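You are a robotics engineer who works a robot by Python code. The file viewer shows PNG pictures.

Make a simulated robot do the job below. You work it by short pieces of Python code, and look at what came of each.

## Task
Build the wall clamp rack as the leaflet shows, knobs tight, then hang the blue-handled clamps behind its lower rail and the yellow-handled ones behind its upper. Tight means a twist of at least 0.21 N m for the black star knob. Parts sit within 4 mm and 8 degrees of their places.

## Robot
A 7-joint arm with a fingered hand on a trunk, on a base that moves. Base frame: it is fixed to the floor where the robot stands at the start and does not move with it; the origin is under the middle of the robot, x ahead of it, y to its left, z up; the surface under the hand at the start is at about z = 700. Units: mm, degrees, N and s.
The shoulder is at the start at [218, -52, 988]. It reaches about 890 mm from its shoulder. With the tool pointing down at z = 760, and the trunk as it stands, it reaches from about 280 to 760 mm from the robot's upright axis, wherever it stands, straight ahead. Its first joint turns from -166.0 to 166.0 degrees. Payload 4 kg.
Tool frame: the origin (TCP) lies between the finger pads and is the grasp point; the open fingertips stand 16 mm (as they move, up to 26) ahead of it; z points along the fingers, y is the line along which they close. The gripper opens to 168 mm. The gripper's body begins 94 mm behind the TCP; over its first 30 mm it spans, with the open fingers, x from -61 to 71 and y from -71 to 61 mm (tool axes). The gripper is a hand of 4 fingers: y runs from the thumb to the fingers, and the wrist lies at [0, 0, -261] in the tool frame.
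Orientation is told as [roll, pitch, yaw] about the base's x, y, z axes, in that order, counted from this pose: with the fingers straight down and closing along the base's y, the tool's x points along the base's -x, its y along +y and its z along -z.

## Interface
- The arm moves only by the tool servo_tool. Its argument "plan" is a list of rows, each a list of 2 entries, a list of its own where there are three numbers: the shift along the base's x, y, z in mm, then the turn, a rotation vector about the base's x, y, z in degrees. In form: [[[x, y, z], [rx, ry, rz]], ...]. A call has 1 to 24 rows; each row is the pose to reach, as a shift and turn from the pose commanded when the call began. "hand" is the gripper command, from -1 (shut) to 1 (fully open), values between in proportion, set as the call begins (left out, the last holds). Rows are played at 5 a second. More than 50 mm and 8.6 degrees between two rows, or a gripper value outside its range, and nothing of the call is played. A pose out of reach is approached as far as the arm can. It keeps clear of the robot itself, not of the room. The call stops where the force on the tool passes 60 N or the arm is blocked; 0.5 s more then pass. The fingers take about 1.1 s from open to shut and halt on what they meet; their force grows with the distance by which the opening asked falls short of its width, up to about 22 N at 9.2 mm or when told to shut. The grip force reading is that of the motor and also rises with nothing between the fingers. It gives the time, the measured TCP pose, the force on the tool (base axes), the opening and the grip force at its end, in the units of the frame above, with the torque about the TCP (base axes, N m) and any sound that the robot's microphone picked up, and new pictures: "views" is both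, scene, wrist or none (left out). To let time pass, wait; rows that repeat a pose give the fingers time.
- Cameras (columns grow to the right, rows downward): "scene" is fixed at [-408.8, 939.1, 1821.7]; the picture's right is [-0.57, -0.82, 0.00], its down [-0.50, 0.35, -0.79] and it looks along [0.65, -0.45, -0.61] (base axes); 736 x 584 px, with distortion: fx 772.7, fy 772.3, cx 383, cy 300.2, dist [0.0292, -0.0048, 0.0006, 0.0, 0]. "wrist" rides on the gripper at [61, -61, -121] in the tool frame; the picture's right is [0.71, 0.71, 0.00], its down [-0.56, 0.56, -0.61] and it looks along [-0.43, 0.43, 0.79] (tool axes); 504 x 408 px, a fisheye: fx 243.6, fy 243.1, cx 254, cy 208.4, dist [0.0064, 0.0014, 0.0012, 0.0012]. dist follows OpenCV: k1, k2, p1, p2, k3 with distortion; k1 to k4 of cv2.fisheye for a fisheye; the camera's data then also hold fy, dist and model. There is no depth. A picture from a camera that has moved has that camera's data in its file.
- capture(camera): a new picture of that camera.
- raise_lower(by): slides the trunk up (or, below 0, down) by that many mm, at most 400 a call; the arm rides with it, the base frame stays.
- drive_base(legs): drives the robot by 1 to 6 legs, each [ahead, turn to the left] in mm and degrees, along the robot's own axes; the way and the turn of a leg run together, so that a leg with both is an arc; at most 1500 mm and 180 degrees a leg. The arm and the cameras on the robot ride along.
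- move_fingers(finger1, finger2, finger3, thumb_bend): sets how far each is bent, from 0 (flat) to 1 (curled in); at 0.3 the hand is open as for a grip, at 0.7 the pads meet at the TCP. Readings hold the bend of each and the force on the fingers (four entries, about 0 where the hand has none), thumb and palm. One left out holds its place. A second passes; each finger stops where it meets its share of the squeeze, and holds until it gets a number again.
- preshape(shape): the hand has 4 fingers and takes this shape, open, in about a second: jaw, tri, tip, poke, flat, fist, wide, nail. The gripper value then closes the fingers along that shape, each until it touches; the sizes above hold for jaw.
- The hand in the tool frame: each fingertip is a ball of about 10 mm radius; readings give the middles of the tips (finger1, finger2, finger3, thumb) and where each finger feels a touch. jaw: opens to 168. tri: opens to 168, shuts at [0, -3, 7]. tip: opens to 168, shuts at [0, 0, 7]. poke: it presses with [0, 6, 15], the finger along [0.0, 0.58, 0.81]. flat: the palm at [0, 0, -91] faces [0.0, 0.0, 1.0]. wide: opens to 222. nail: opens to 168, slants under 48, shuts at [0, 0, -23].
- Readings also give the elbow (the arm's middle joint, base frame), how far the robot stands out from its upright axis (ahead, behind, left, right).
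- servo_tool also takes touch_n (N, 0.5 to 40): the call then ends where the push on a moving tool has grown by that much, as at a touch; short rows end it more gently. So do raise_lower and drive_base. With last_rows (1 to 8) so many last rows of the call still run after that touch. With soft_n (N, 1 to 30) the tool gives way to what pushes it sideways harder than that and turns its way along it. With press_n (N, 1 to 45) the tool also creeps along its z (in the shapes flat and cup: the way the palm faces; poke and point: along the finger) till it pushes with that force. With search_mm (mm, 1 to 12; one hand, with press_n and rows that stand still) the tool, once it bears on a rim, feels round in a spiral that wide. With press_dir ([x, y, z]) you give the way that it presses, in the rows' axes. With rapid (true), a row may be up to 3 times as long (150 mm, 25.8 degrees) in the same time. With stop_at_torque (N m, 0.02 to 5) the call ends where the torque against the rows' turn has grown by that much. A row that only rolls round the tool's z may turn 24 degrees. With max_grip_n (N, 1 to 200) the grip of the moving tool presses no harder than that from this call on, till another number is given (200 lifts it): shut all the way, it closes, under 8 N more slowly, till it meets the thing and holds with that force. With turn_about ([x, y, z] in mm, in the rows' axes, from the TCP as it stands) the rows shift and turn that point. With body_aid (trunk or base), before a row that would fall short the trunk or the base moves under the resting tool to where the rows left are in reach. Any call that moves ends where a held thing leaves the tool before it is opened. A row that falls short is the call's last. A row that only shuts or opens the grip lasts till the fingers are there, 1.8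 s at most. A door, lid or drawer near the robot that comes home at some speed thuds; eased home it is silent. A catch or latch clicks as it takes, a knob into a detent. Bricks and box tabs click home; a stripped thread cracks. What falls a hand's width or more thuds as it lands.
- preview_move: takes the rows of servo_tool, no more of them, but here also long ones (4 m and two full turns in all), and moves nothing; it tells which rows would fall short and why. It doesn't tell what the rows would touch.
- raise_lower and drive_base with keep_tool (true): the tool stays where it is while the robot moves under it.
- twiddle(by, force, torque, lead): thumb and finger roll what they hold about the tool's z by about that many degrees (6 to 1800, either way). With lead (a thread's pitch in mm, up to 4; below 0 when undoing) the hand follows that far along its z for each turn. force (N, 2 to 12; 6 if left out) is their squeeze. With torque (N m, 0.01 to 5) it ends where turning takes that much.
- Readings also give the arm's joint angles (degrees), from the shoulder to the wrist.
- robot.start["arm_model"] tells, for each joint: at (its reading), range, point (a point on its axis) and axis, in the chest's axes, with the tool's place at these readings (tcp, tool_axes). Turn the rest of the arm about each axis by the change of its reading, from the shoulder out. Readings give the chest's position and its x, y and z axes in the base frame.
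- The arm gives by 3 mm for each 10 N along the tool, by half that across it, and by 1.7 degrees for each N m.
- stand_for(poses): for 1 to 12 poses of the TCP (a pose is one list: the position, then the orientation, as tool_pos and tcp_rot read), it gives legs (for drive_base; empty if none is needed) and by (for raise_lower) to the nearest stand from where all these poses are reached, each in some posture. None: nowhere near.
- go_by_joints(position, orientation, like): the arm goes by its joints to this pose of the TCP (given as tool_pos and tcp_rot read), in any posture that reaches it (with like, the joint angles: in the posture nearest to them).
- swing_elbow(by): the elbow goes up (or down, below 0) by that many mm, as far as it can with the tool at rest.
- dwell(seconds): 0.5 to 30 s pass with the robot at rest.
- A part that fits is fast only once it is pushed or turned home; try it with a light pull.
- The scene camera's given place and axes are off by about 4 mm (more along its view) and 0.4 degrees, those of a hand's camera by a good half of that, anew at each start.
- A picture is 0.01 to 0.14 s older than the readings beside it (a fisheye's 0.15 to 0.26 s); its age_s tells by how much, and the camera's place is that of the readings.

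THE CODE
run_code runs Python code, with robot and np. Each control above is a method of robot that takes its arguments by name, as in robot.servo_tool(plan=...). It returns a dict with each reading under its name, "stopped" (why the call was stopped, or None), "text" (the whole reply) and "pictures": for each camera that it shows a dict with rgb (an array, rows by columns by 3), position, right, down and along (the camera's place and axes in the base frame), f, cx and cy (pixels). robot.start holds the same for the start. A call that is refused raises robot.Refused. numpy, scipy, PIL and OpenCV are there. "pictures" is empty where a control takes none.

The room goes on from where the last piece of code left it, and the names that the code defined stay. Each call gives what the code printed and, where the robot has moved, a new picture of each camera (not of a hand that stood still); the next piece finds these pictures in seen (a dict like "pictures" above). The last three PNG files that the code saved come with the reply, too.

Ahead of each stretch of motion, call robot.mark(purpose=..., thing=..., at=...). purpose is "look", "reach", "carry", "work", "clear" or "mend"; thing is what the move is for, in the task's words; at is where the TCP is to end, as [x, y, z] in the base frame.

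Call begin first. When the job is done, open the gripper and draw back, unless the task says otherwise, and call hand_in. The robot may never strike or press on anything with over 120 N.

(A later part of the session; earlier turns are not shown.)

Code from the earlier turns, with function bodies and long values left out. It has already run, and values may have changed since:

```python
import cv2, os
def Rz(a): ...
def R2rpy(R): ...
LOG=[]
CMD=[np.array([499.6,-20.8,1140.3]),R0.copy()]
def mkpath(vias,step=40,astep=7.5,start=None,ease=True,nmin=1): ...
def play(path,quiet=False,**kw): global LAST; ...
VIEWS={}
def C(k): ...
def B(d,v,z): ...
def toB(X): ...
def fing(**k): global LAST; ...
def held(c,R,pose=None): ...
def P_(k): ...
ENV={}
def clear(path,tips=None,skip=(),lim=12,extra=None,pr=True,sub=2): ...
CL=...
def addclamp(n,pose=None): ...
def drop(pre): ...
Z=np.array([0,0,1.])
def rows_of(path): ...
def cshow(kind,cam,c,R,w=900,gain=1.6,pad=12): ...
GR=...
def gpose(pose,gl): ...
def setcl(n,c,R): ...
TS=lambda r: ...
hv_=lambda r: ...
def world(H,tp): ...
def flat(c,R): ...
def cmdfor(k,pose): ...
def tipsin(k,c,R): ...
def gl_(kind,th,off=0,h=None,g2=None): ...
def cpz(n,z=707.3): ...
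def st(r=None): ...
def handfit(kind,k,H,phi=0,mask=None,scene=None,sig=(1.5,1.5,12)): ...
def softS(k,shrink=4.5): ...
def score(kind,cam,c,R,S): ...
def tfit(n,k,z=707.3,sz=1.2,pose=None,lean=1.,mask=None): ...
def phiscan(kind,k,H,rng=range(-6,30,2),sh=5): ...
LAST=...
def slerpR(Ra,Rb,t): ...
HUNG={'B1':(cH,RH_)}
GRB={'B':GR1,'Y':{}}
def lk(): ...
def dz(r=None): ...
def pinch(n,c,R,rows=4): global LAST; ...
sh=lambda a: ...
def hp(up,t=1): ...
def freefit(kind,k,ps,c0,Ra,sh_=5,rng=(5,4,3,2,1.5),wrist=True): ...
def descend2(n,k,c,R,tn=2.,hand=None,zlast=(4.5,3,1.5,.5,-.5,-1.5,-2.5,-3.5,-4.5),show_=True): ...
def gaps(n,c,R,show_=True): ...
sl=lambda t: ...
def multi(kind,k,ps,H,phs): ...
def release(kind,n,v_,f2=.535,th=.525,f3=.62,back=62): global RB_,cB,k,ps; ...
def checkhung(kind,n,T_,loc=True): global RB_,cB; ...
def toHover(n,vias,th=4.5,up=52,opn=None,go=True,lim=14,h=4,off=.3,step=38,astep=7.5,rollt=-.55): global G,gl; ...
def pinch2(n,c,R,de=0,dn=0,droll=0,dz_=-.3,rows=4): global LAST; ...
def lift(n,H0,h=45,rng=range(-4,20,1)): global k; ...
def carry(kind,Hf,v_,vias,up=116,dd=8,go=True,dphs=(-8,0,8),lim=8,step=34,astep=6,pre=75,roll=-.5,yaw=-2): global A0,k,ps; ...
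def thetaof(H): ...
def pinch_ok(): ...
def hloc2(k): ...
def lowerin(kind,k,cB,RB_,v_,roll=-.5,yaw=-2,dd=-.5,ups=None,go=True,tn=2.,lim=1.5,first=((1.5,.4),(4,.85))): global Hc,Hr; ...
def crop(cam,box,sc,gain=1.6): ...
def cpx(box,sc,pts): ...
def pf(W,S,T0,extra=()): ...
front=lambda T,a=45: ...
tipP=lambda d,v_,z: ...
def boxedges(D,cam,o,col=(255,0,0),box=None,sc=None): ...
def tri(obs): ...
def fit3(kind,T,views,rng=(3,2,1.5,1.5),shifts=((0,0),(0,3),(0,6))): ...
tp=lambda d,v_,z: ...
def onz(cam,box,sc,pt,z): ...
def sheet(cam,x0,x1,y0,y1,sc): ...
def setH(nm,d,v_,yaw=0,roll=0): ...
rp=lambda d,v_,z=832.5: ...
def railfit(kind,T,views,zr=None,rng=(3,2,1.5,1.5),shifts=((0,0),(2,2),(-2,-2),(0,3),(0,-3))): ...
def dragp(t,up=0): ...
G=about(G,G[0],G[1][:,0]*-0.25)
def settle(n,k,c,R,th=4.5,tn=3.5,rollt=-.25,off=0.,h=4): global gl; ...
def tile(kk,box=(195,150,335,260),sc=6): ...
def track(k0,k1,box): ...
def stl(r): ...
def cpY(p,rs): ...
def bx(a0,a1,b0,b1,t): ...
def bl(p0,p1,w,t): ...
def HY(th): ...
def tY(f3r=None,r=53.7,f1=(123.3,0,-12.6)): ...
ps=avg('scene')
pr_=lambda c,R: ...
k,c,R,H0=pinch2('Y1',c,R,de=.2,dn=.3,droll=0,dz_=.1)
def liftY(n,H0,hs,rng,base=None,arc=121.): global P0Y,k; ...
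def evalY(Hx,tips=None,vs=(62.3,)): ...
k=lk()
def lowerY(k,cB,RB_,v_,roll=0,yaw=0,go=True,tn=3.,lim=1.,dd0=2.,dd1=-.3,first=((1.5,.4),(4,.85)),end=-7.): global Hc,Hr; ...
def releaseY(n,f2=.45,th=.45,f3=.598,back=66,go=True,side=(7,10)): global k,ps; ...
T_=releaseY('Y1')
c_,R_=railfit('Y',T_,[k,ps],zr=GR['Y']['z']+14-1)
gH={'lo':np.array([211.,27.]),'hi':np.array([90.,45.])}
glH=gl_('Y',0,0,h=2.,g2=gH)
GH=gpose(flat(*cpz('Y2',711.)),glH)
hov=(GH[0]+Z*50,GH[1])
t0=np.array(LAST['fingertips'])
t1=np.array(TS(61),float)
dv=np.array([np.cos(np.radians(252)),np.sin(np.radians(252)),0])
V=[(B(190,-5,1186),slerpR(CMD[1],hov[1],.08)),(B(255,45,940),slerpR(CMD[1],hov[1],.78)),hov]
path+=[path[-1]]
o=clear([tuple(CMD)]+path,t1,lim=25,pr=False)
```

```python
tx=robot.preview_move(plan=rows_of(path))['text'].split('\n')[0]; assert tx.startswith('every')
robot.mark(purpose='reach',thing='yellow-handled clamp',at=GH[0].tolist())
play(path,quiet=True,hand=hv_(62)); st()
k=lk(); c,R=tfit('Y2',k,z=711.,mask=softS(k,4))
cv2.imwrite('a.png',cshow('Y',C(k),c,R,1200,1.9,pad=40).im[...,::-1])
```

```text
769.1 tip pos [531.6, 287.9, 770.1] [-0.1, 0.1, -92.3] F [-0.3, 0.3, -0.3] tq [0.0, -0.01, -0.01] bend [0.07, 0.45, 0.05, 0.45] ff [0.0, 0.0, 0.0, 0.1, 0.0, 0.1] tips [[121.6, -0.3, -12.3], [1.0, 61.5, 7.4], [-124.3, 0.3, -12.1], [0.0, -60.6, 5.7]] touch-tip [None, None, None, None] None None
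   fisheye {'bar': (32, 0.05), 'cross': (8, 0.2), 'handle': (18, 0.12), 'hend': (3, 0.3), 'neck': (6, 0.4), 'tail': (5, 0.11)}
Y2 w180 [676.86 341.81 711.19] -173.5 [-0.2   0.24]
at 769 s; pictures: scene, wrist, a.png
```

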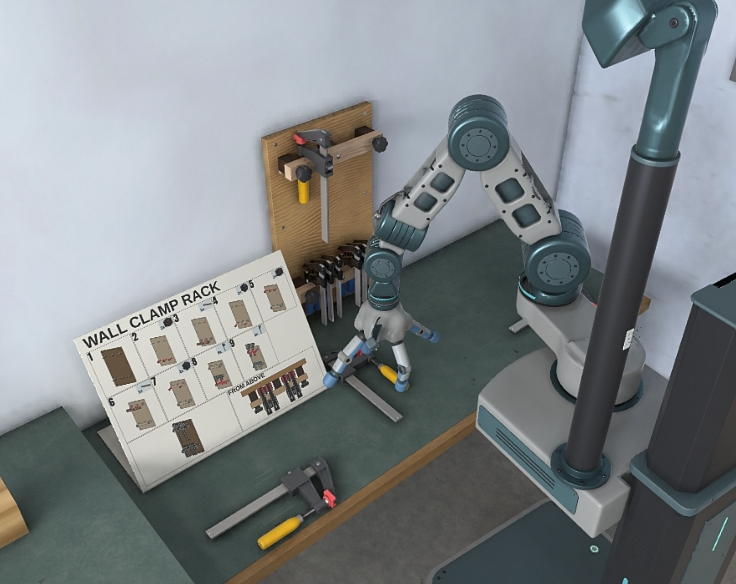

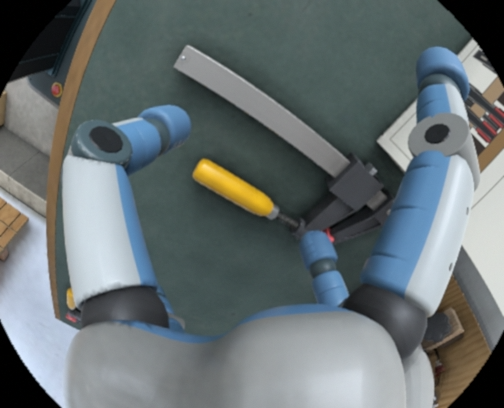

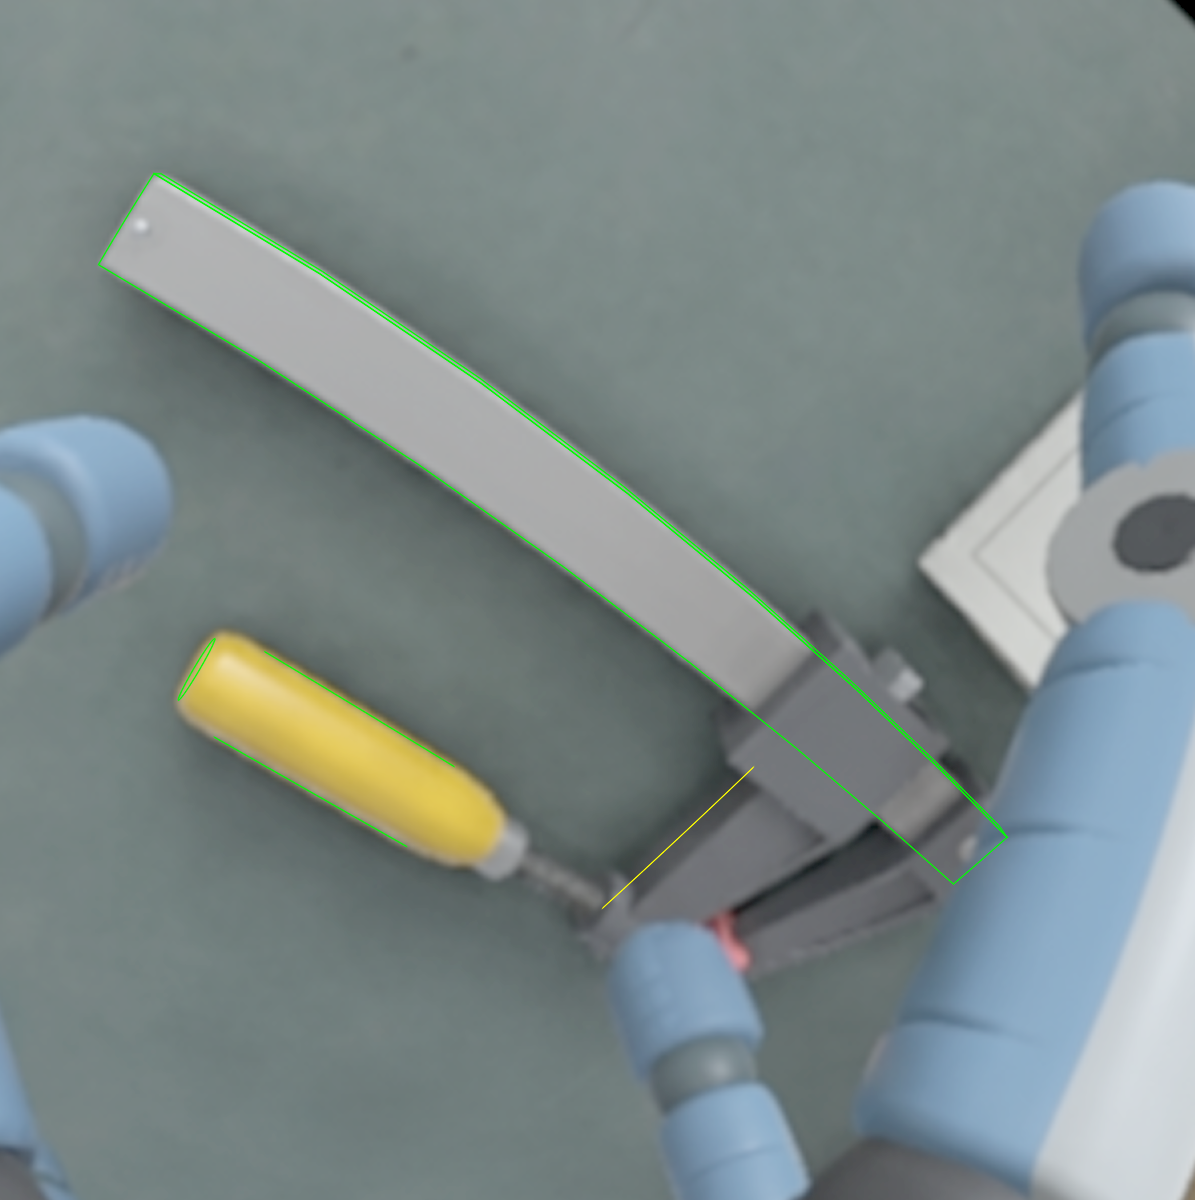

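```python
setcl('Y2',c,R); drop('Y2'); addclamp('Y2',cpz('Y2',711.))
GH=gpose(flat(np.r_[c[:2],711.],R),glH); Gc=cmdfor(k,GH); Gc[0][2]=720.3
V=[(Gc[0]+Z*22,Gc[1]),Gc]
path=mkpath(V,step=16)
print(clear(path,lim=10,pr=False,skip=('table',)))
robot.mark(purpose='reach',thing='yellow-handled clamp',at=Gc[0].tolist())
play(path,quiet=True); st()
assert np.linalg.norm(LAST['contact_force'])<2.5
end=(Gc[0]+dv*138,Gc[1])
robot.mark(purpose='work',thing='yellow-handled clamp (slide it clear of the leaflet)',at=end[0].tolist())
pth=[(Gc[0]+dv*s_,Gc[1]) for s_ in (6,13,21,31,43,57,72,87,101,113,123,131,136,138,138)]
play(pth,quiet=True); st()
k=lk(); drop('Y2')
best=[]
for da in(-12,-6,0,6,12):
    t=P_(k); f2p=t[0]+t[1]@VIEWS[k]['tips'][1]; Rg=Rz(186.4+da); cg=np.r_[(f2p-Rg@np.array([90,58.5,0]))[:2],711.]
    best.append((score('Y',C(k),cg,Rg,softS(k,4)),da,cg,Rg))
print([(round(b[0]),b[1]) for b in best])
```

```text
{'Y2bar': (6.6, 'f4t', 4), 'Y2arm': (8.2, 'f2d', 4)}
770.4 tip pos [530.8, 289.6, 720.9] [-0.2, -0.1, -91.7] F [-0.2, 0.3, 0.8] tq [0.02, 0.03, 0.0] bend [0.07, 0.45, 0.05, 0.45] ff [0.0, 0.1, 0.0, 0.0, 0.0, 0.0] tips [[121.6, -0.3, -12.3], [1.0, 61.5, 7.4], [-124.3, 0.3, -12.1], [0.0, -60.6, 5.7]] touch-tip [None, None, None, None] None None
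773.8 tip pos [488.1, 158.0, 720.4] [-0.1, 0.0, -91.6] F [0.4, 0.4, 0.7] tq [0.01, -0.05, 0.06] bend [0.07, 0.45, 0.05, 0.45] ff [0.0, 1.7, 0.0, 0.0, 0.1, 0.1] tips [[121.6, -0.3, -12.3], [0.1, 60.4, 7.1], [-124.3, 0.3, -12.1], [0.0, -60.6, 5.7]] touch-tip [None, [-7.7, 0.3, 1.4], None, None] None None
[(6, -12), (11, -6), (7, 0), (28, 6), (7, 12)]
at 774 s; pictures: scene, wrist
```

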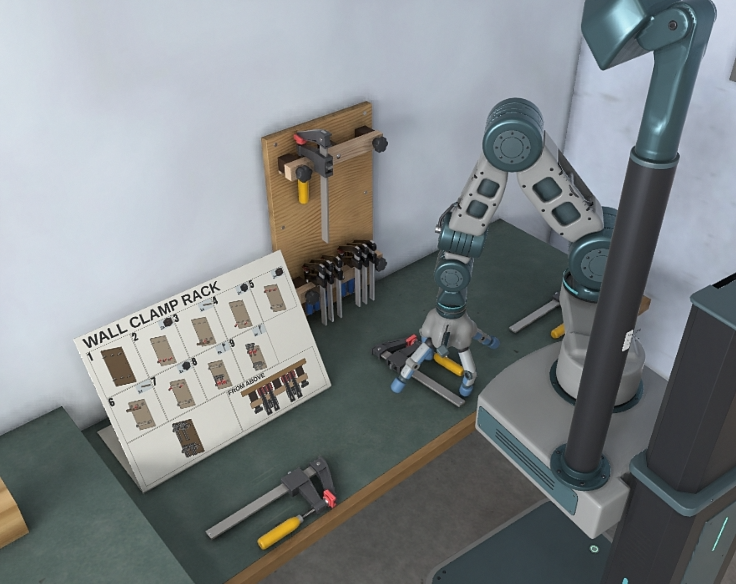

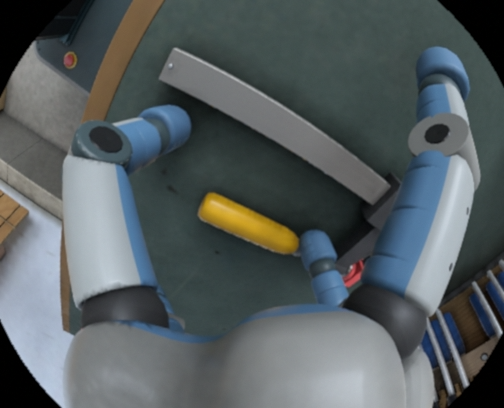

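```python
_,da,cg,Rg=max(best,key=lambda b:b[0])
c,R=tfit('Y2',k,z=711.,pose=(cg,Rg),mask=softS(k,4))
cv2.imwrite('a.png',cshow('Y',C(k),c,R,1100,1.9,pad=30).im[...,::-1])
setcl('Y2',c,R); drop('Y2'); addclamp('Y2',cpz('Y2',711.)); print(tipsin(k,c,R))
GRB['Y']={'lo':np.array([91.,-18.6]),'hi':np.array([-3.4,24.4])}
vias=[(CMD[0]-dv*4+Z*14,0.),(CMD[0]-dv*6+Z*38+np.array([14,0,0]),.12)]
path=toHover('Y2',vias,th=1.,rollt=-.1,off=0,h=0,up=50,go=False,step=26)
print([p_[0].round(0).tolist() for p_ in path])
```

```text
fisheye {'bar': (30, 0.06), 'cross': (1, 0.1), 'handle': (16, 0.12), 'tail': (1, 0.08)}
Y2 w181 [649.93 236.66 710.87] -168.5 [-0.09  0.25]
[[146.3 -73.3  22.5]
 [115.1  58.8   2.4]
 [202.1 166.2  21.2]
 [232.9  31.2   4.1]]
9 rows [   0.1   -1.  -103. ] 
 half {'table': (-3.5, 'f3t', 0), 'Y2bar': (9.6, 'f4t', np.float64(0.5)), 'Y2screw': (3.0, 'f2d', 0), 'Y2handle': (-6.3, 'f2t', 0)} 
 open {'Y2screw': (23.7, 'f2t', 0), 'Y2handle': (19.8, 'f2t', 0), 'leaf': (14.3, 'f1t', 7)} 
 as is {'table': (12.6, 'f2t', 0), 'Y2bar': (11.1, 'f4t', 0), 'Y2screw': (9.6, 'f2t', 0), 'Y2handle': (1.5, 'f2t', 0)}
down {}
every row is in reach
[[488.0, 162.0, 732.0], [497.0, 164.0, 753.0], [518.0, 168.0, 762.0], [539.0, 178.0, 765.0], [559.0, 191.0, 767.0], [579.0, 204.0, 768.0], [598.0, 218.0, 768.0], [608.0, 225.0, 768.0], [608.0, 225.0, 768.0]]
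at 774 s; pictures: scene, wrist, a.png
```

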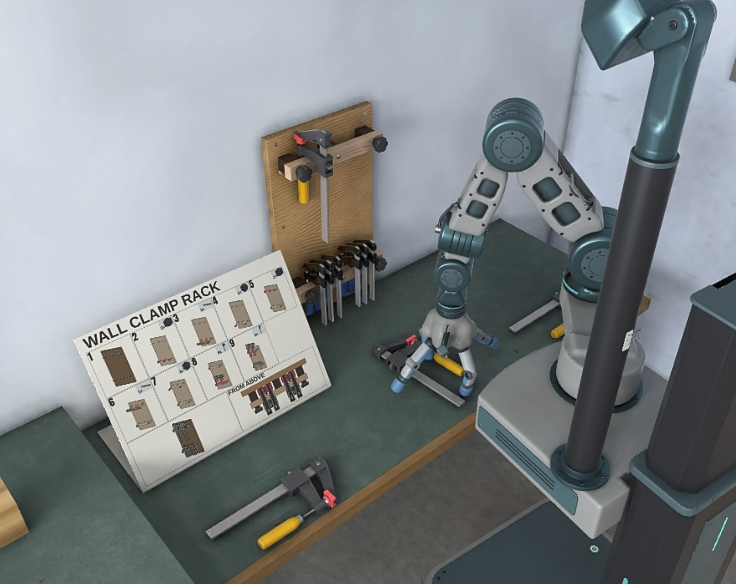

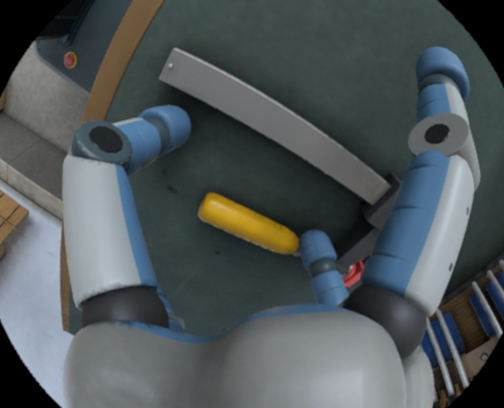

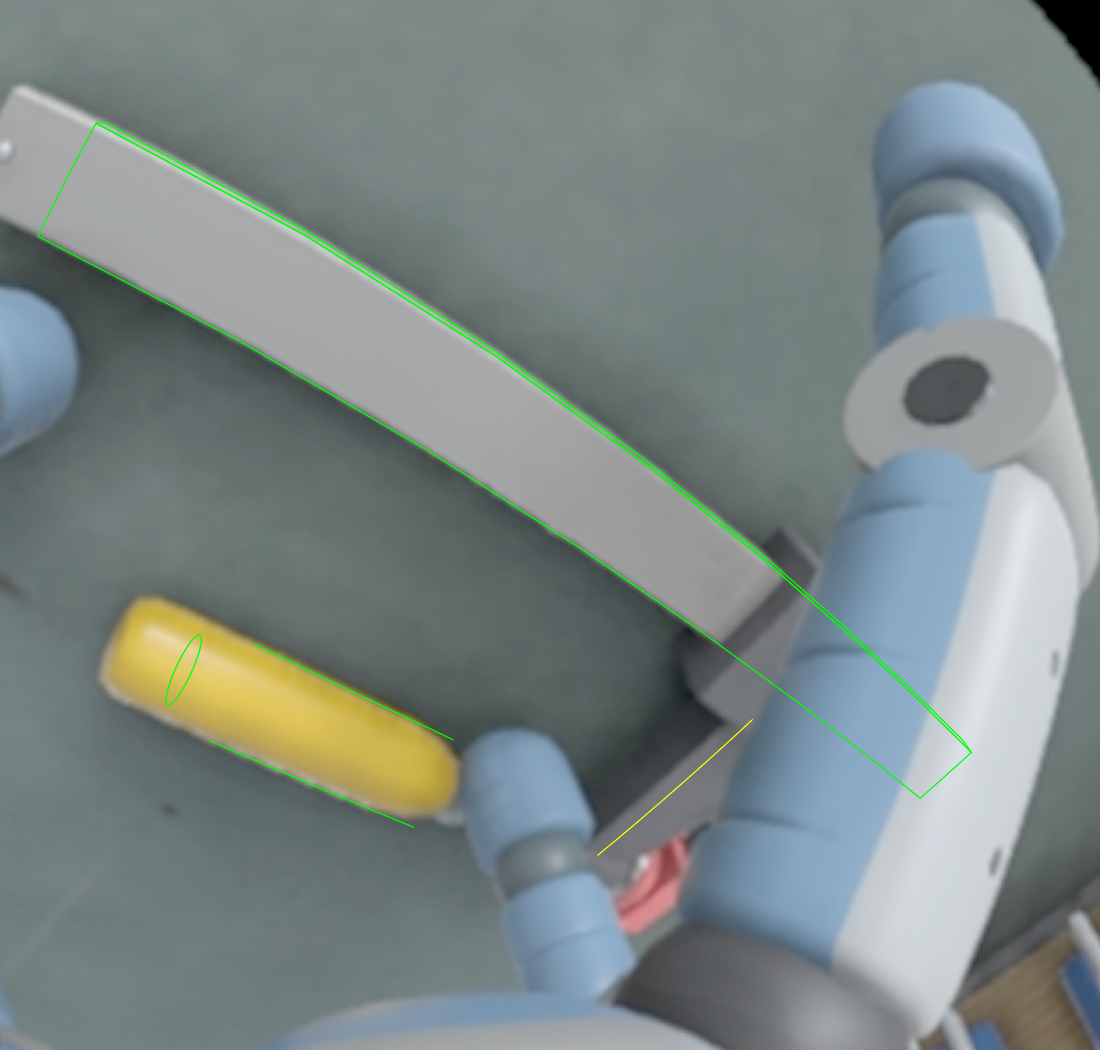

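```python
c,R=tfit('Y2',k,z=711.,pose=(c+R[:,0]*13,R),mask=softS(k,4))
cv2.imwrite('a.png',cshow('Y',C(k),c,R,800,1.9,pad=30).im[...,::-1])
setcl('Y2',c,R); drop('Y2'); addclamp('Y2',cpz('Y2',711.)); print(tipsin(k,c,R))
path=toHover('Y2',vias,th=1.,rollt=-.1,off=0,h=0,up=50,go=False,step=26)
print([p_[0].round(0).tolist() for p_ in path])
```

```text
fisheye {'bar': (32, 0.05), 'cross': (3, 0.1), 'handle': (18, 0.06), 'hend': (3, 0.7), 'tail': (5, 0.09)}
Y2 w181 [636.5  233.78 710.94] -168.5 [-0.18  0.23]
[[132.5 -73.4  22.6]
 [101.3  58.7   2.5]
 [188.3 166.1  21.4]
 [219.1  31.1   4.4]]
8 rows [   0.1   -1.  -103. ] 
 half {'table': (-3.5, 'f3t', 0), 'Y2bar': (9.5, 'f4t', np.float64(0.5)), 'Y2arm': (18.7, 'f2d', 0), 'Y2boss': (14.2, 'f2d', 0), 'Y2screw': (-0.6, 'f2t', 0), 'Y2handle': (-0.4, 'f2t', 0)} 
 open {'Y2boss': (22.8, 'f2t', 0), 'Y2arm': (24.4, 'f2t', np.float64(0.5)), 'leaf': (19.6, 'f1t', 6)} 
 as is {'table': (13.4, 'f2t', 0), 'Y2bar': (11.5, 'f4t', 0), 'Y2arm': (21.1, 'f2d', 0), 'Y2boss': (17.6, 'f2d', 0), 'Y2screw': (7.8, 'f2t', 0), 'Y2handle': (6.7, 'f2t', 0)}
down {}
every row is in reach
[[488.0, 162.0, 733.0], [499.0, 164.0, 755.0], [522.0, 171.0, 763.0], [544.0, 183.0, 766.0], [564.0, 198.0, 767.0], [584.0, 214.0, 768.0], [594.0, 222.0, 768.0], [594.0, 222.0, 768.0]]
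at 774 s; pictures: scene, wrist, a.png
```

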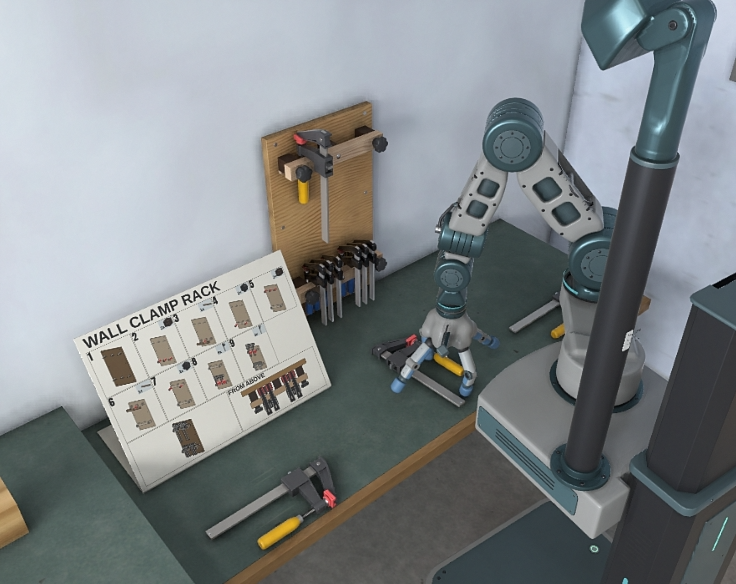

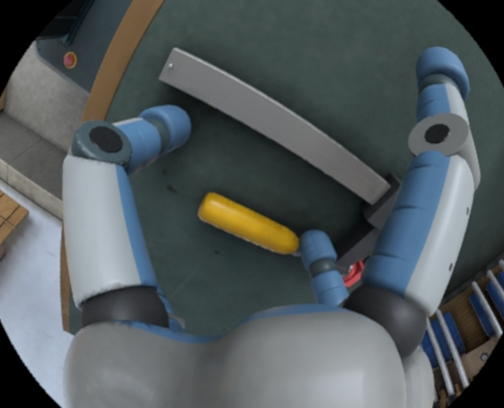

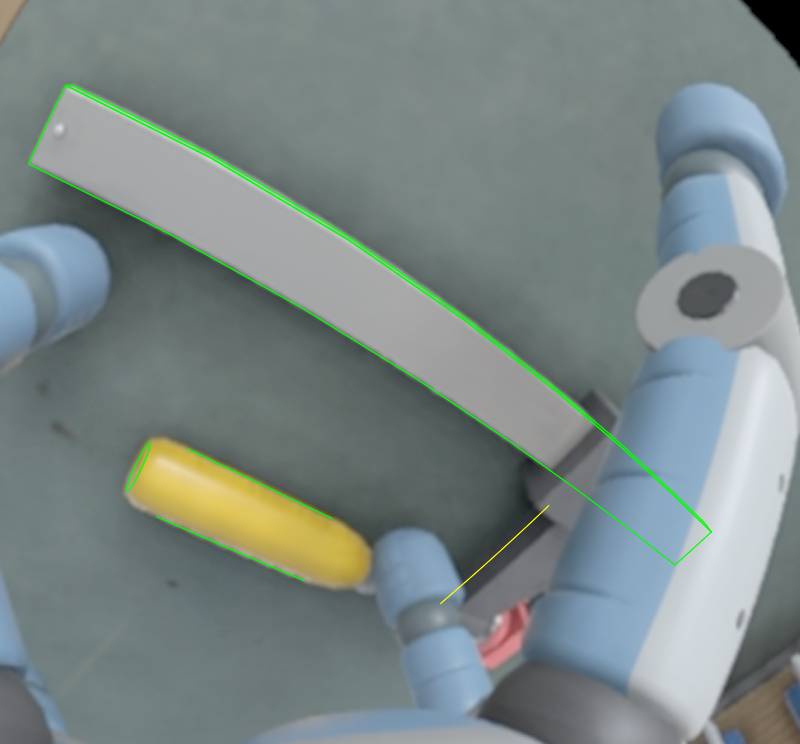

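```python
robot.mark(purpose='reach',thing='yellow-handled clamp',at=G[0].tolist())
play(path,quiet=True); st()
k=lk(); c,R=tfit('Y2',k,z=711.,mask=softS(k,4))
cv2.imwrite('b.png',cshow('Y',C(k),c,R,900,1.9).im[...,::-1])
assert np.linalg.norm(c[:2]-CL['Y2'][:2])<3.5
setcl('Y2',c,R); drop('Y2'); addclamp('Y2',cpz('Y2',711.))
k,c,R=descend2('Y2',k,c,R,tn=2.5,zlast=(4.5,3,1.5,.5,-.3,-1,-1.7))
```

```text
775.7 tip pos [595.2, 223.0, 767.4] [0.0, -1.1, -103.0] F [0.7, 0.0, 0.3] tq [0.01, -0.01, 0.0] bend [0.07, 0.45, 0.05, 0.45] ff [0.0, 0.0, 0.0, 0.0, 0.0, 0.0] tips [[121.6, -0.3, -12.3], [-0.2, 60.7, 6.1], [-124.3, 0.3, -12.1], [0.0, -60.6, 5.7]] touch-tip [None, None, None, None] None None
   fisheye {'bar': (23, 0.09), 'cross': (5, 0.14), 'handle': (4, 0.06), 'neck': (3, 0.01), 'tail': (5, 0.0)}
Y2 w182 [635.78 234.16 710.36] -168.6 [-0.12  0.13]
779.1 None F [ 0.37 -0.24  0.4 ] tq -0.01 tcp [228.36  11.88 717.  ] fk [227.28  13.67 717.14] [   5.7   89.  -103.9] [32.6, -73.0, 44.4, 111.5, 0.7, 24.9, 53.3] [0.0, 0.0, 0.0, 0.1, 0.1, 0.1] None
779.1 tip pos [591.7, 221.4, 717.0] [0.0, -1.2, -103.2] F [0.4, -0.2, 0.4] tq [0.0, 0.01, -0.01] bend [0.07, 0.45, 0.05, 0.45] ff [0.0, 0.0, 0.0, 0.1, 0.1, 0.1] tips [[121.6, -0.3, -12.3], [-0.2, 60.7, 6.1], [-124.3, 0.3, -12.1], [0.0, -60.6, 5.7]] touch-tip [None, None, None, None] None None
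   fisheye {'bar': (20, 0.1), 'cross': (7, 0.32), 'neck': (5, 0.08), 'tail': (5, 0.08)}
Y2 w183 [634.24 233.62 711.35] -168.2 [-0.32  0.2 ]
thumb gap,n,c 7.9 0.1 0.6  f2 gap,n,c 9.7 1.2 -0.5
at 779 s; pictures: scene, wrist, b.png, a.png
```

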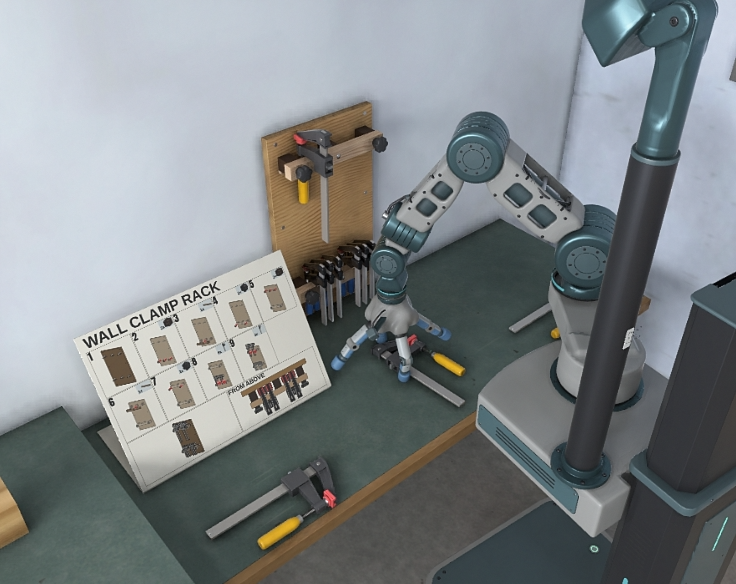

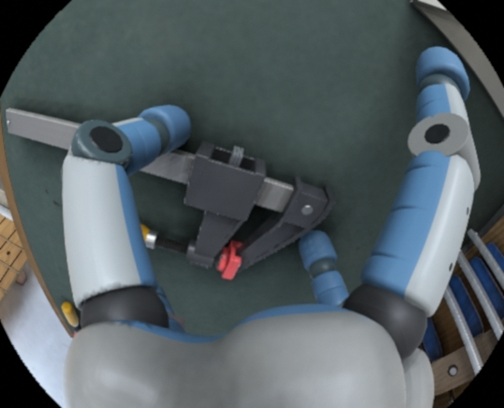

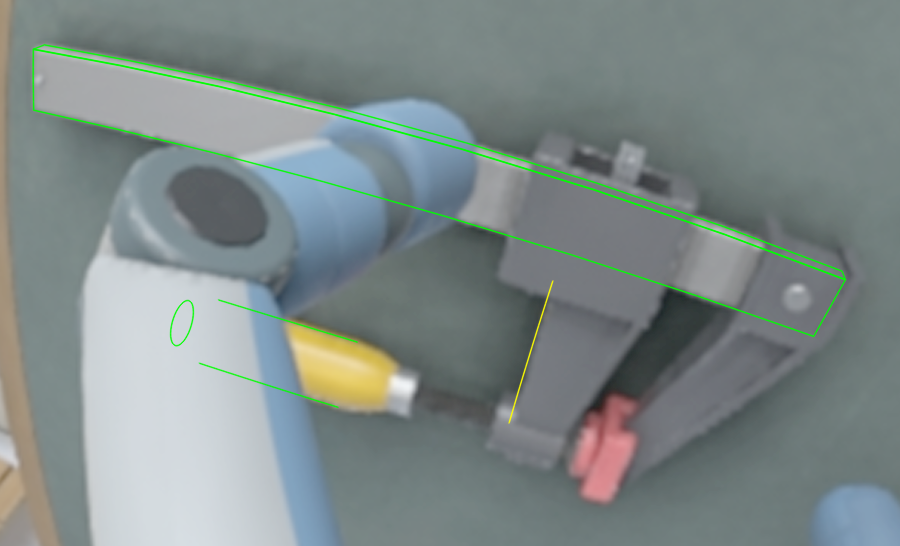

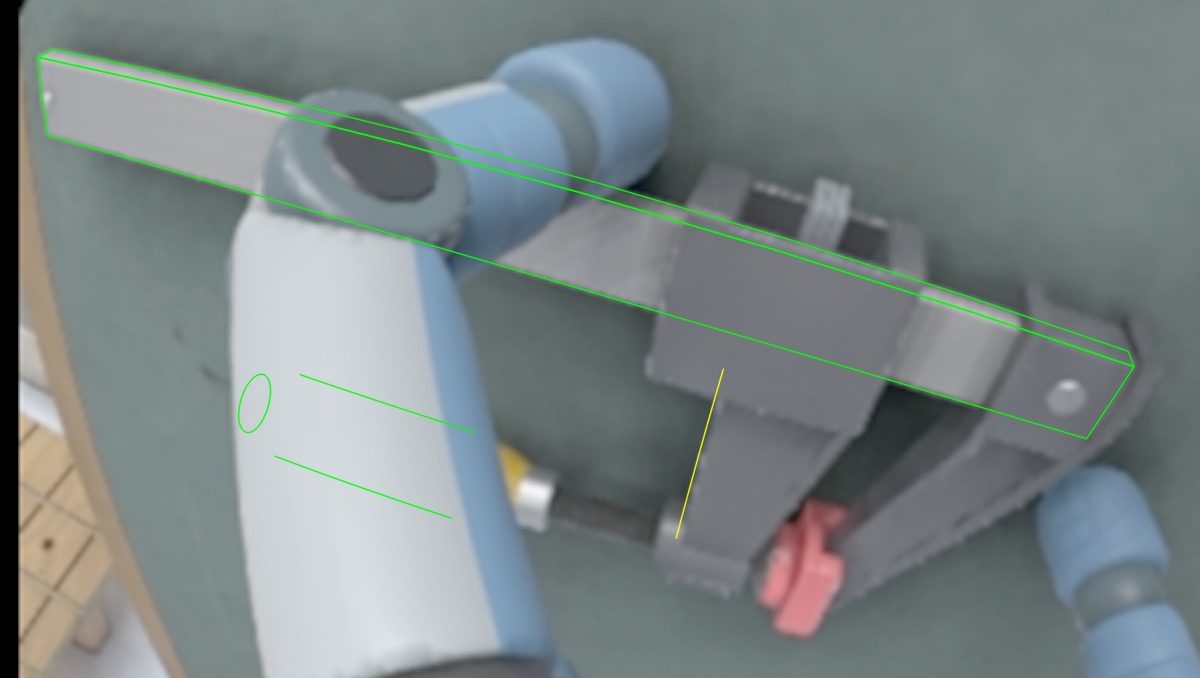

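```python
k,c,R,H0=pinch2('Y2',c,R,de=-.9,dn=.9,droll=0,dz_=.1); ok_=pinch_ok(); print(ok_)
if ok_:
    H1=liftY('Y2',H0,(4,11,20,30,41,52,62,71,78,83,85,85),range(18,42,1),arc=121.)
    c_,R_=world(H1,P_(k)); print('handle end z',(c_+R_@np.array([178,72.4,0]))[2],'tail',(c_+R_@np.array([243,9,0])))
```

```text
780.4 tip pos [591.8, 221.5, 718.5] [0.3, -1.0, -103.3] F [-0.23, 0.01, 0.75] tq [0.02, 0.02, 0.0] bend [0.05, 0.49, 0.06, 0.5] ff [0.1, 10.5, 0.0, 0.1, 10.5, 0.1] tips [[122.7, 0.0, -12.1], [0.1, 53.8, 7.1], [-121.8, 0.4, -11.2], [-0.2, -50.4, 5.5]] touch-tip [None, [0.0, -5.1, 1.3], None, [1.2, 5.2, 1.5]] None None
   fisheye {'bar': (21, 0.05), 'cross': (8, 0.39), 'neck': (6, 0.42), 'tail': (5, 0.1)}
Y2 w184 [635.33 233.16 712.22] -168.3 [-0.49 -0.31]
tips [[-3.8, 25.9, -1.7], [90.9, -17.7, 0.2]] apart 104.2
False
at 780 s; pictures: scene, wrist, a.png
```

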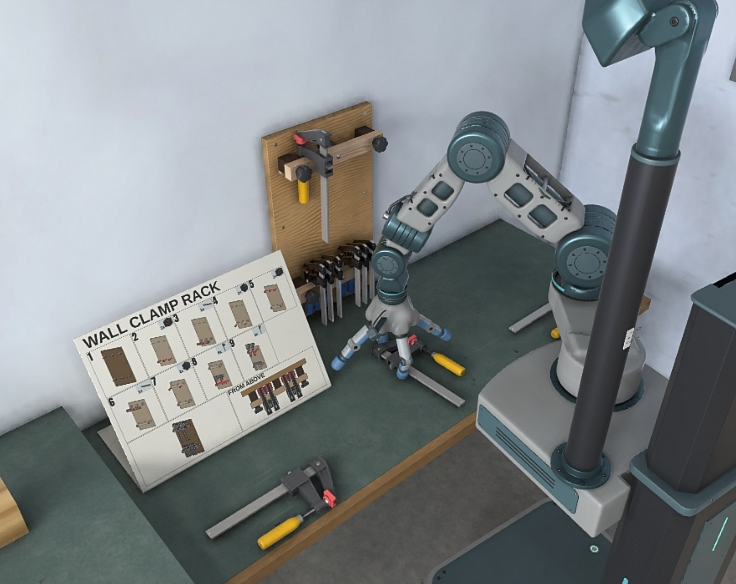

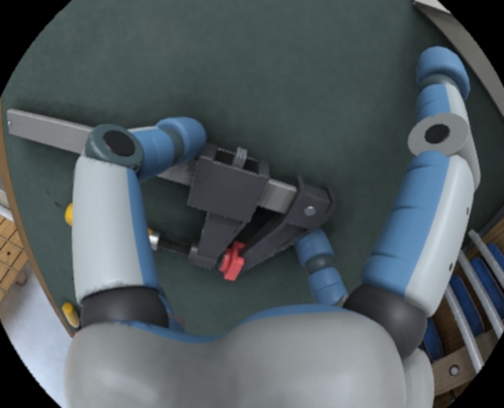

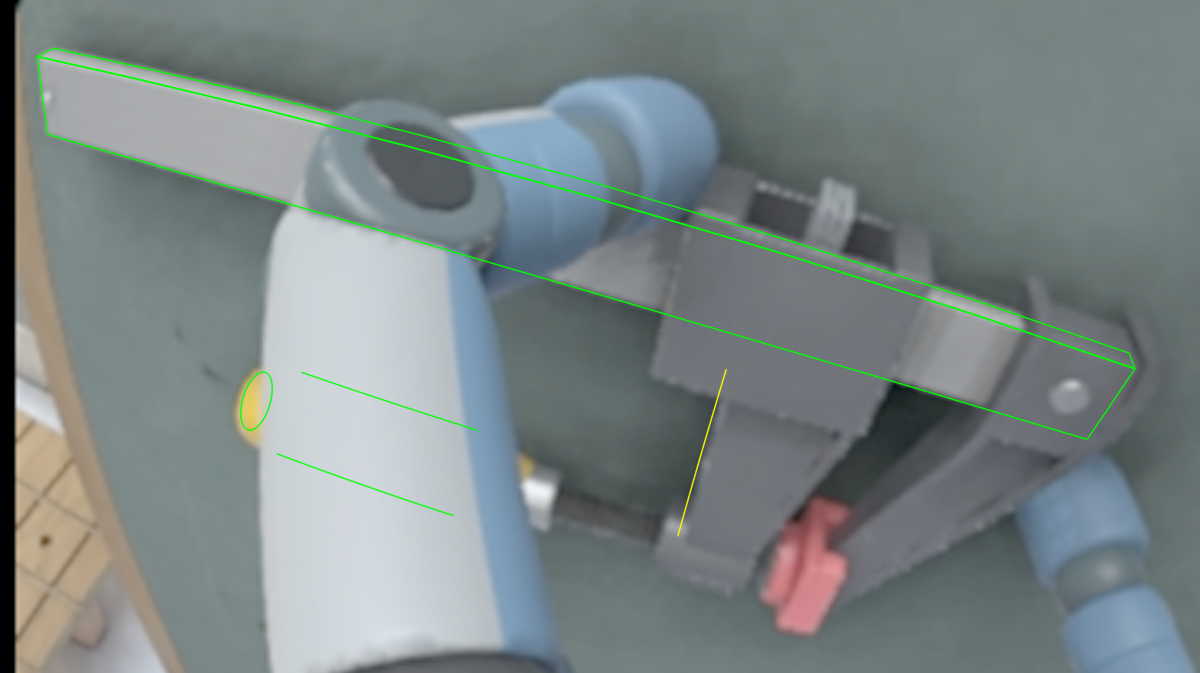

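```python
LAST=robot.dwell(seconds=.5); LOG.append(LAST); st()
k=lk(); c,R=tfit('Y2',k,z=710.8,pose=(c,R),mask=softS(k,5)); print(tipsin(k,c,R)[[1,3]].tolist()); H0=held(c,R,P_(k))
ok_=pinch_ok(); print(ok_,CMD[0])
if ok_:
    H1=liftY('Y2',H0,(4,11,20,30,41,52,62,71,78,83,85,85),range(18,42,1),arc=121.)
    c_,R_=world(H1,P_(k)); print('handle end z',(c_+R_@np.array([178,72.4,0]))[2],'tail',(c_+R_@np.array([243,9,0])))
```

```text
780.9 tip pos [591.8, 221.4, 718.3] [0.3, -1.0, -103.2] F [-0.05, 0.13, 0.43] tq [-0.02, -0.08, 0.0] bend [0.14, 0.49, 0.16, 0.51] ff [0.0, 21.8, 0.0, 0.0, 21.8, 0.0] tips [[112.9, 0.5, -4.1], [0.1, 53.8, 7.1], [-111.3, -0.1, -3.0], [0.9, -49.1, 6.2]] touch-tip [None, [-0.4, -7.1, 0.2], None, [0.1, 4.7, 0.1]] None None
   fisheye {'bar': (21, 0.1), 'cross': (9, 0.37), 'hend': (3, 0.44), 'neck': (6, 0.5), 'tail': (5, 0.18)}
Y2 w185 [634.89 232.81 711.93] -168.5 [-0.25  0.4 ]
[[-4.4, 25.6, -1.8], [88.8, -18.0, -0.5]]
True [590.56 220.76 716.98]
783.6 tip pos [583.3, 186.9, 802.5] [0.2, -0.9, -103.3] F [-0.3, -0.1, -3.8] tq [0.11, -0.08, 0.01] bend [0.27, 0.49, 0.26, 0.51] ff [0.0, 20.5, 0.0, 0.0, 25.1, 0.0] tips [[97.9, -1.0, 5.0], [0.1, 53.8, 7.1], [-97.4, -0.1, 4.7], [0.9, -49.1, 6.2]] touch-tip [None, [-0.4, -6.6, 0.0], None, [-1.0, 5.9, -0.5]] None None
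[(18, 5), (19, 5), (20, 8), (21, 9), (22, 14), (23, 17), (24, 19), (25, 19), (26, 15), (27, 14), (28, 18), (29, 32), (30, 33), (31, 25), (32, 20), (33, 13), (34, 11), (35, 13), (36, 16), (37, 16), (38, 15), (39, 18), (40, 15), (41, 17)]
   fisheye {'bar': (22, 0.1), 'cross': (7, 0.2), 'handle': (1, 0.18), 'neck': (6, 0.01), 'tail': (5, 0.14)}
w186 theta 29.5 clamp incline [-11.3 -25. ] tips [[-3.3, 24.9, -0.4], [90.4, -17.6, 0.3]]
handle end z 738.9362790227876 tail [394.05 155.23 753.74]
at 784 s; pictures: scene, wrist, a.png
```

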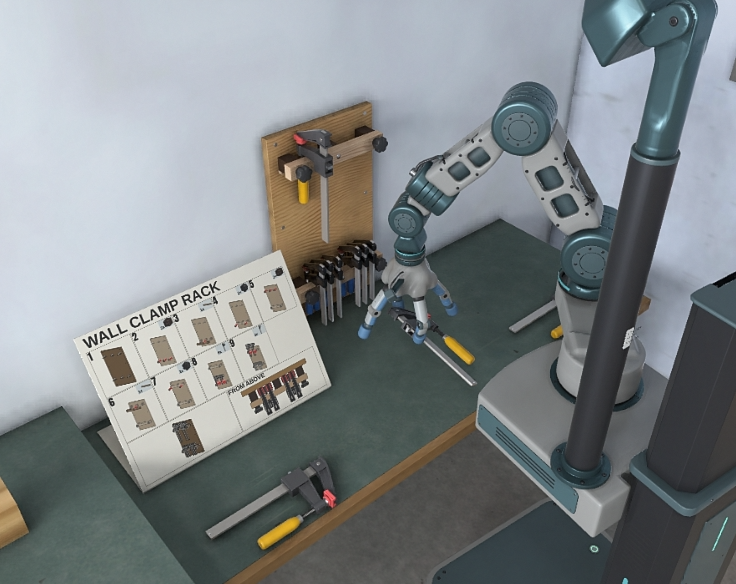

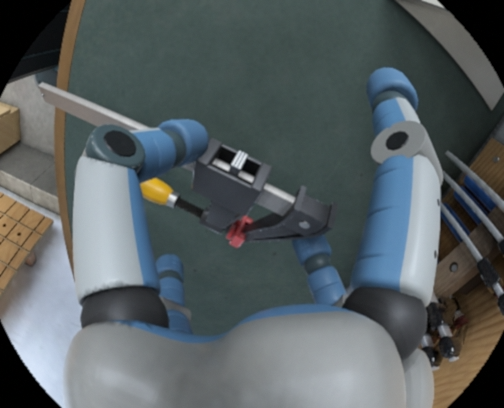

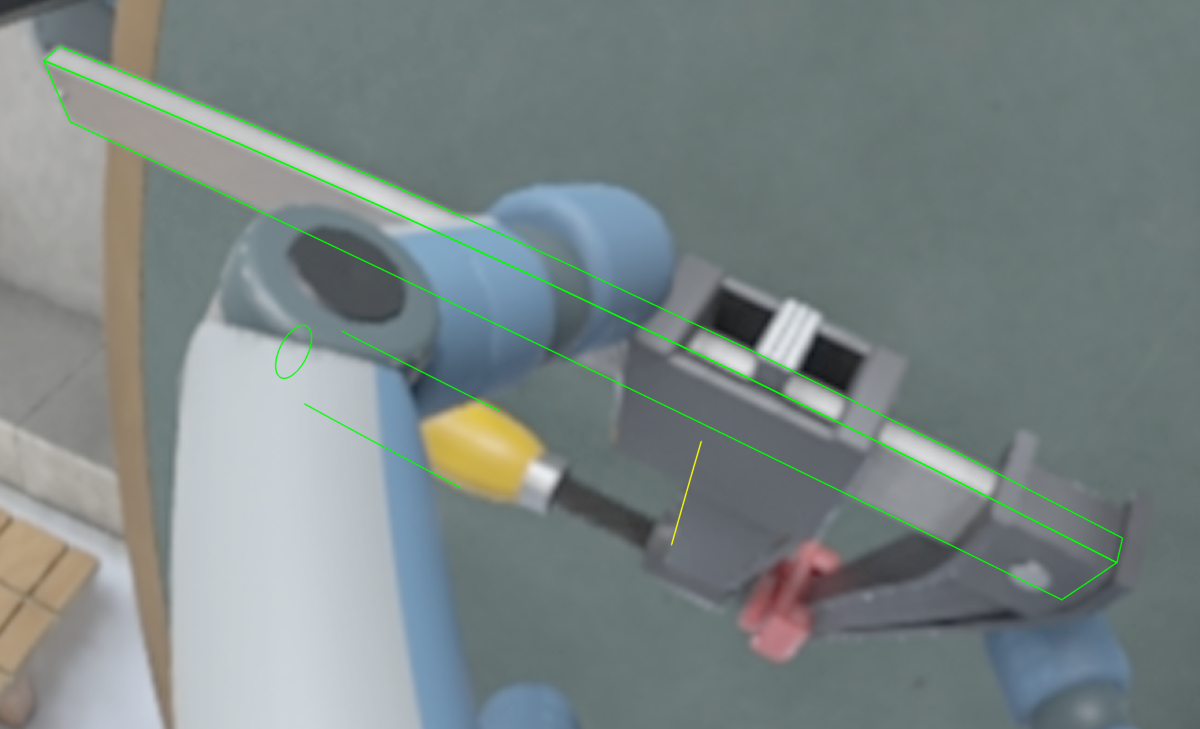

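```python
def pushY(n=3,f3=.665):
    global k,H1
    for i in range(n):
        fing(finger1=0.06,finger3=f3); st()
        if min(LAST['finger forces'][1],LAST['finger forces'][4])<16: break
    k=lk(); ph=phiscan('Y',k,H0,range(26,56,1)); H1=handfit('Y',k,H0,ph,softS(k,4))
    cv2.imwrite('a.png',cshow('Y',C(k),*world(H1,P_(k)),1000,1.7).im[...,::-1])
    c_,R_=world(H1,P_(k)); print('handle end z',(c_+R_@np.array([178,72.4,0]))[2],'tail',(c_+R_@np.array([243,9,0])),tipsin(k,c_,R_).tolist())
pushY()
evalY(H1,None,(32.3,-32.3,-62.3))
```

```text
clock=784.7; stopped=None; contact_force=[-0.3, 0.6, -4.2]; grip_width=117.9; bend=[0.06, 0.49, 0.41, 0.51]; finger forces=[0.0, 20.0, 0.1, 0.0, 24.6, 0.0]; fingertips=[[122.4, 0.3, -11.8], [0.1, 53.8, 7.1], [-68.1, 0.3, 12.0], [0.9, -49.1, 6.2]]
784.7 fingers pos [583.4, 187.0, 802.4] [0.1, -0.8, -103.3] F [0.16, 0.03, -4.07] tq [0.12, -0.1, -0.02] bend [0.06, 0.49, 0.41, 0.51] ff [0.0, 20.0, 0.1, 0.0, 24.6, 0.0] tips [[122.4, 0.3, -11.8], [0.1, 53.8, 7.1], [-68.1, 0.3, 12.0], [0.9, -49.1, 6.2]] touch-tip [None, [0.2, -6.4, 1.2], None, [-1.6, 5.5, -0.4]] None None
clock=785.7; stopped=None; contact_force=[-0.2, 0.4, -4.0]; grip_width=118.7; bend=[0.06, 0.49, 0.57, 0.51]; finger forces=[0.1, 20.1, 0.4, 0.0, 25.3, 0.0]; fingertips=[[123.2, 0.3, -12.4], [0.1, 53.8, 7.1], [-34.8, -0.3, 11.1], [0.9, -49.1, 6.2]]
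785.7 fingers pos [583.4, 187.0, 802.4] [0.1, -0.9, -103.3] F [-0.25, 0.18, -3.93] tq [0.09, -0.12, -0.02] bend [0.06, 0.49, 0.57, 0.51] ff [0.1, 20.1, 0.4, 0.0, 25.3, 0.0] tips [[123.2, 0.3, -12.4], [0.1, 53.8, 7.1], [-34.8, -0.3, 11.1], [0.9, -49.1, 6.2]] touch-tip [None, [-0.3, -6.5, -0.2], [4.2, 0.3, 8.0], [-0.8, 5.4, -0.1]] None None
clock=786.6; stopped=None; contact_force=[-0.4, 0.4, -5.2]; grip_width=118.7; bend=[0.06, 0.49, 0.61, 0.51]; finger forces=[0.0, 20.3, 4.0, 0.0, 29.3, 0.1]; fingertips=[[123.2, 0.3, -12.4], [0.1, 53.8, 7.1], [-27.7, 1.2, 9.8], [0.9, -49.1, 6.2]]
786.6 fingers pos [583.4, 187.0, 802.4] [0.1, -0.9, -103.3] F [0.17, 0.05, -4.3] tq [0.07, -0.06, 0.01] bend [0.06, 0.49, 0.61, 0.51] ff [0.0, 20.3, 4.0, 0.0, 29.3, 0.1] tips [[123.2, 0.3, -12.4], [0.1, 53.8, 7.1], [-27.7, 1.2, 9.8], [0.9, -49.1, 6.2]] touch-tip [None, [0.0, -7.2, -0.2], [4.3, -2.9, 4.0], [-2.1, 3.2, 2.1]] None None
[(26, 14), (27, 17), (28, 19), (29, 19), (30, 20), (31, 21), (32, 16), (33, 30), (34, 36), (35, 30), (36, 23), (37, 17), (38, 13), (39, 14), (40, 16), (41, 17), (42, 18), (43, 15), (44, 17), (45, 18), (46, 18), (47, 14), (48, 13), (49, 14), (50, 14), (51, 16), (52, 14), (53, 14), (54, 11), (55, 10)]
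   fisheye {'bar': (22, 0.1), 'cross': (7, 0.2), 'handle': (2, 0.0), 'neck': (6, 0.15), 'tail': (5, 0.2)}
w187 theta 34.3 clamp incline [-12.8 -28.8] tips [[-3.5, 24.7, -0.2], [90.3, -17.7, 0.1]]
handle end z 730.7056539391629 tail [394.68 158.95 748.09] [[0.3, -100.0, -53.4], [-3.5, 24.7, -0.2], [54.5, 26.0, 13.3], [90.3, -17.7, 0.1]]
32.3 34.3 {'Y1fj': (11.9, 'f4t'), 'Y1col': (10.2, 'f4t'), 'RU': (3.8, 'f3d'), 'Y1fj2': (11.4, 'f2t')} [(24, array([ 60.09, -62.6 ,  16.09,  82.74, -60.41,   8.81,  12.03])), (27, array([ 75.67, -80.66,  28.35,  78.58, -57.24,   4.13,   5.34]))]
-32.3 34.3 {'RU': (3.8, 'f3d'), 'NUR': (1.2, 'f3d')} [(11, array([ 57.28, -47.67,  17.22,  79.1 , -72.73,  11.26,  13.71])), (5, array([ 28.7 ,  -6.02,  16.7 , 116.99, -78.84,   7.43, -24.18]))]
-62.3 34.3 {'RU': (3.8, 'f3d'), 'NUR': (-0.6, 'f3d'), 'studUR': (11.6, 'f3d')} [(9, array([ 68.04, -56.8 ,  25.61,  69.61, -74.55,  11.73,  14.74])), (12, array([ 63.31, -51.21,  28.47,  95.8 , -71.61,   3.39, -13.36]))]
at 787 s; pictures: scene, wrist, a.png
```

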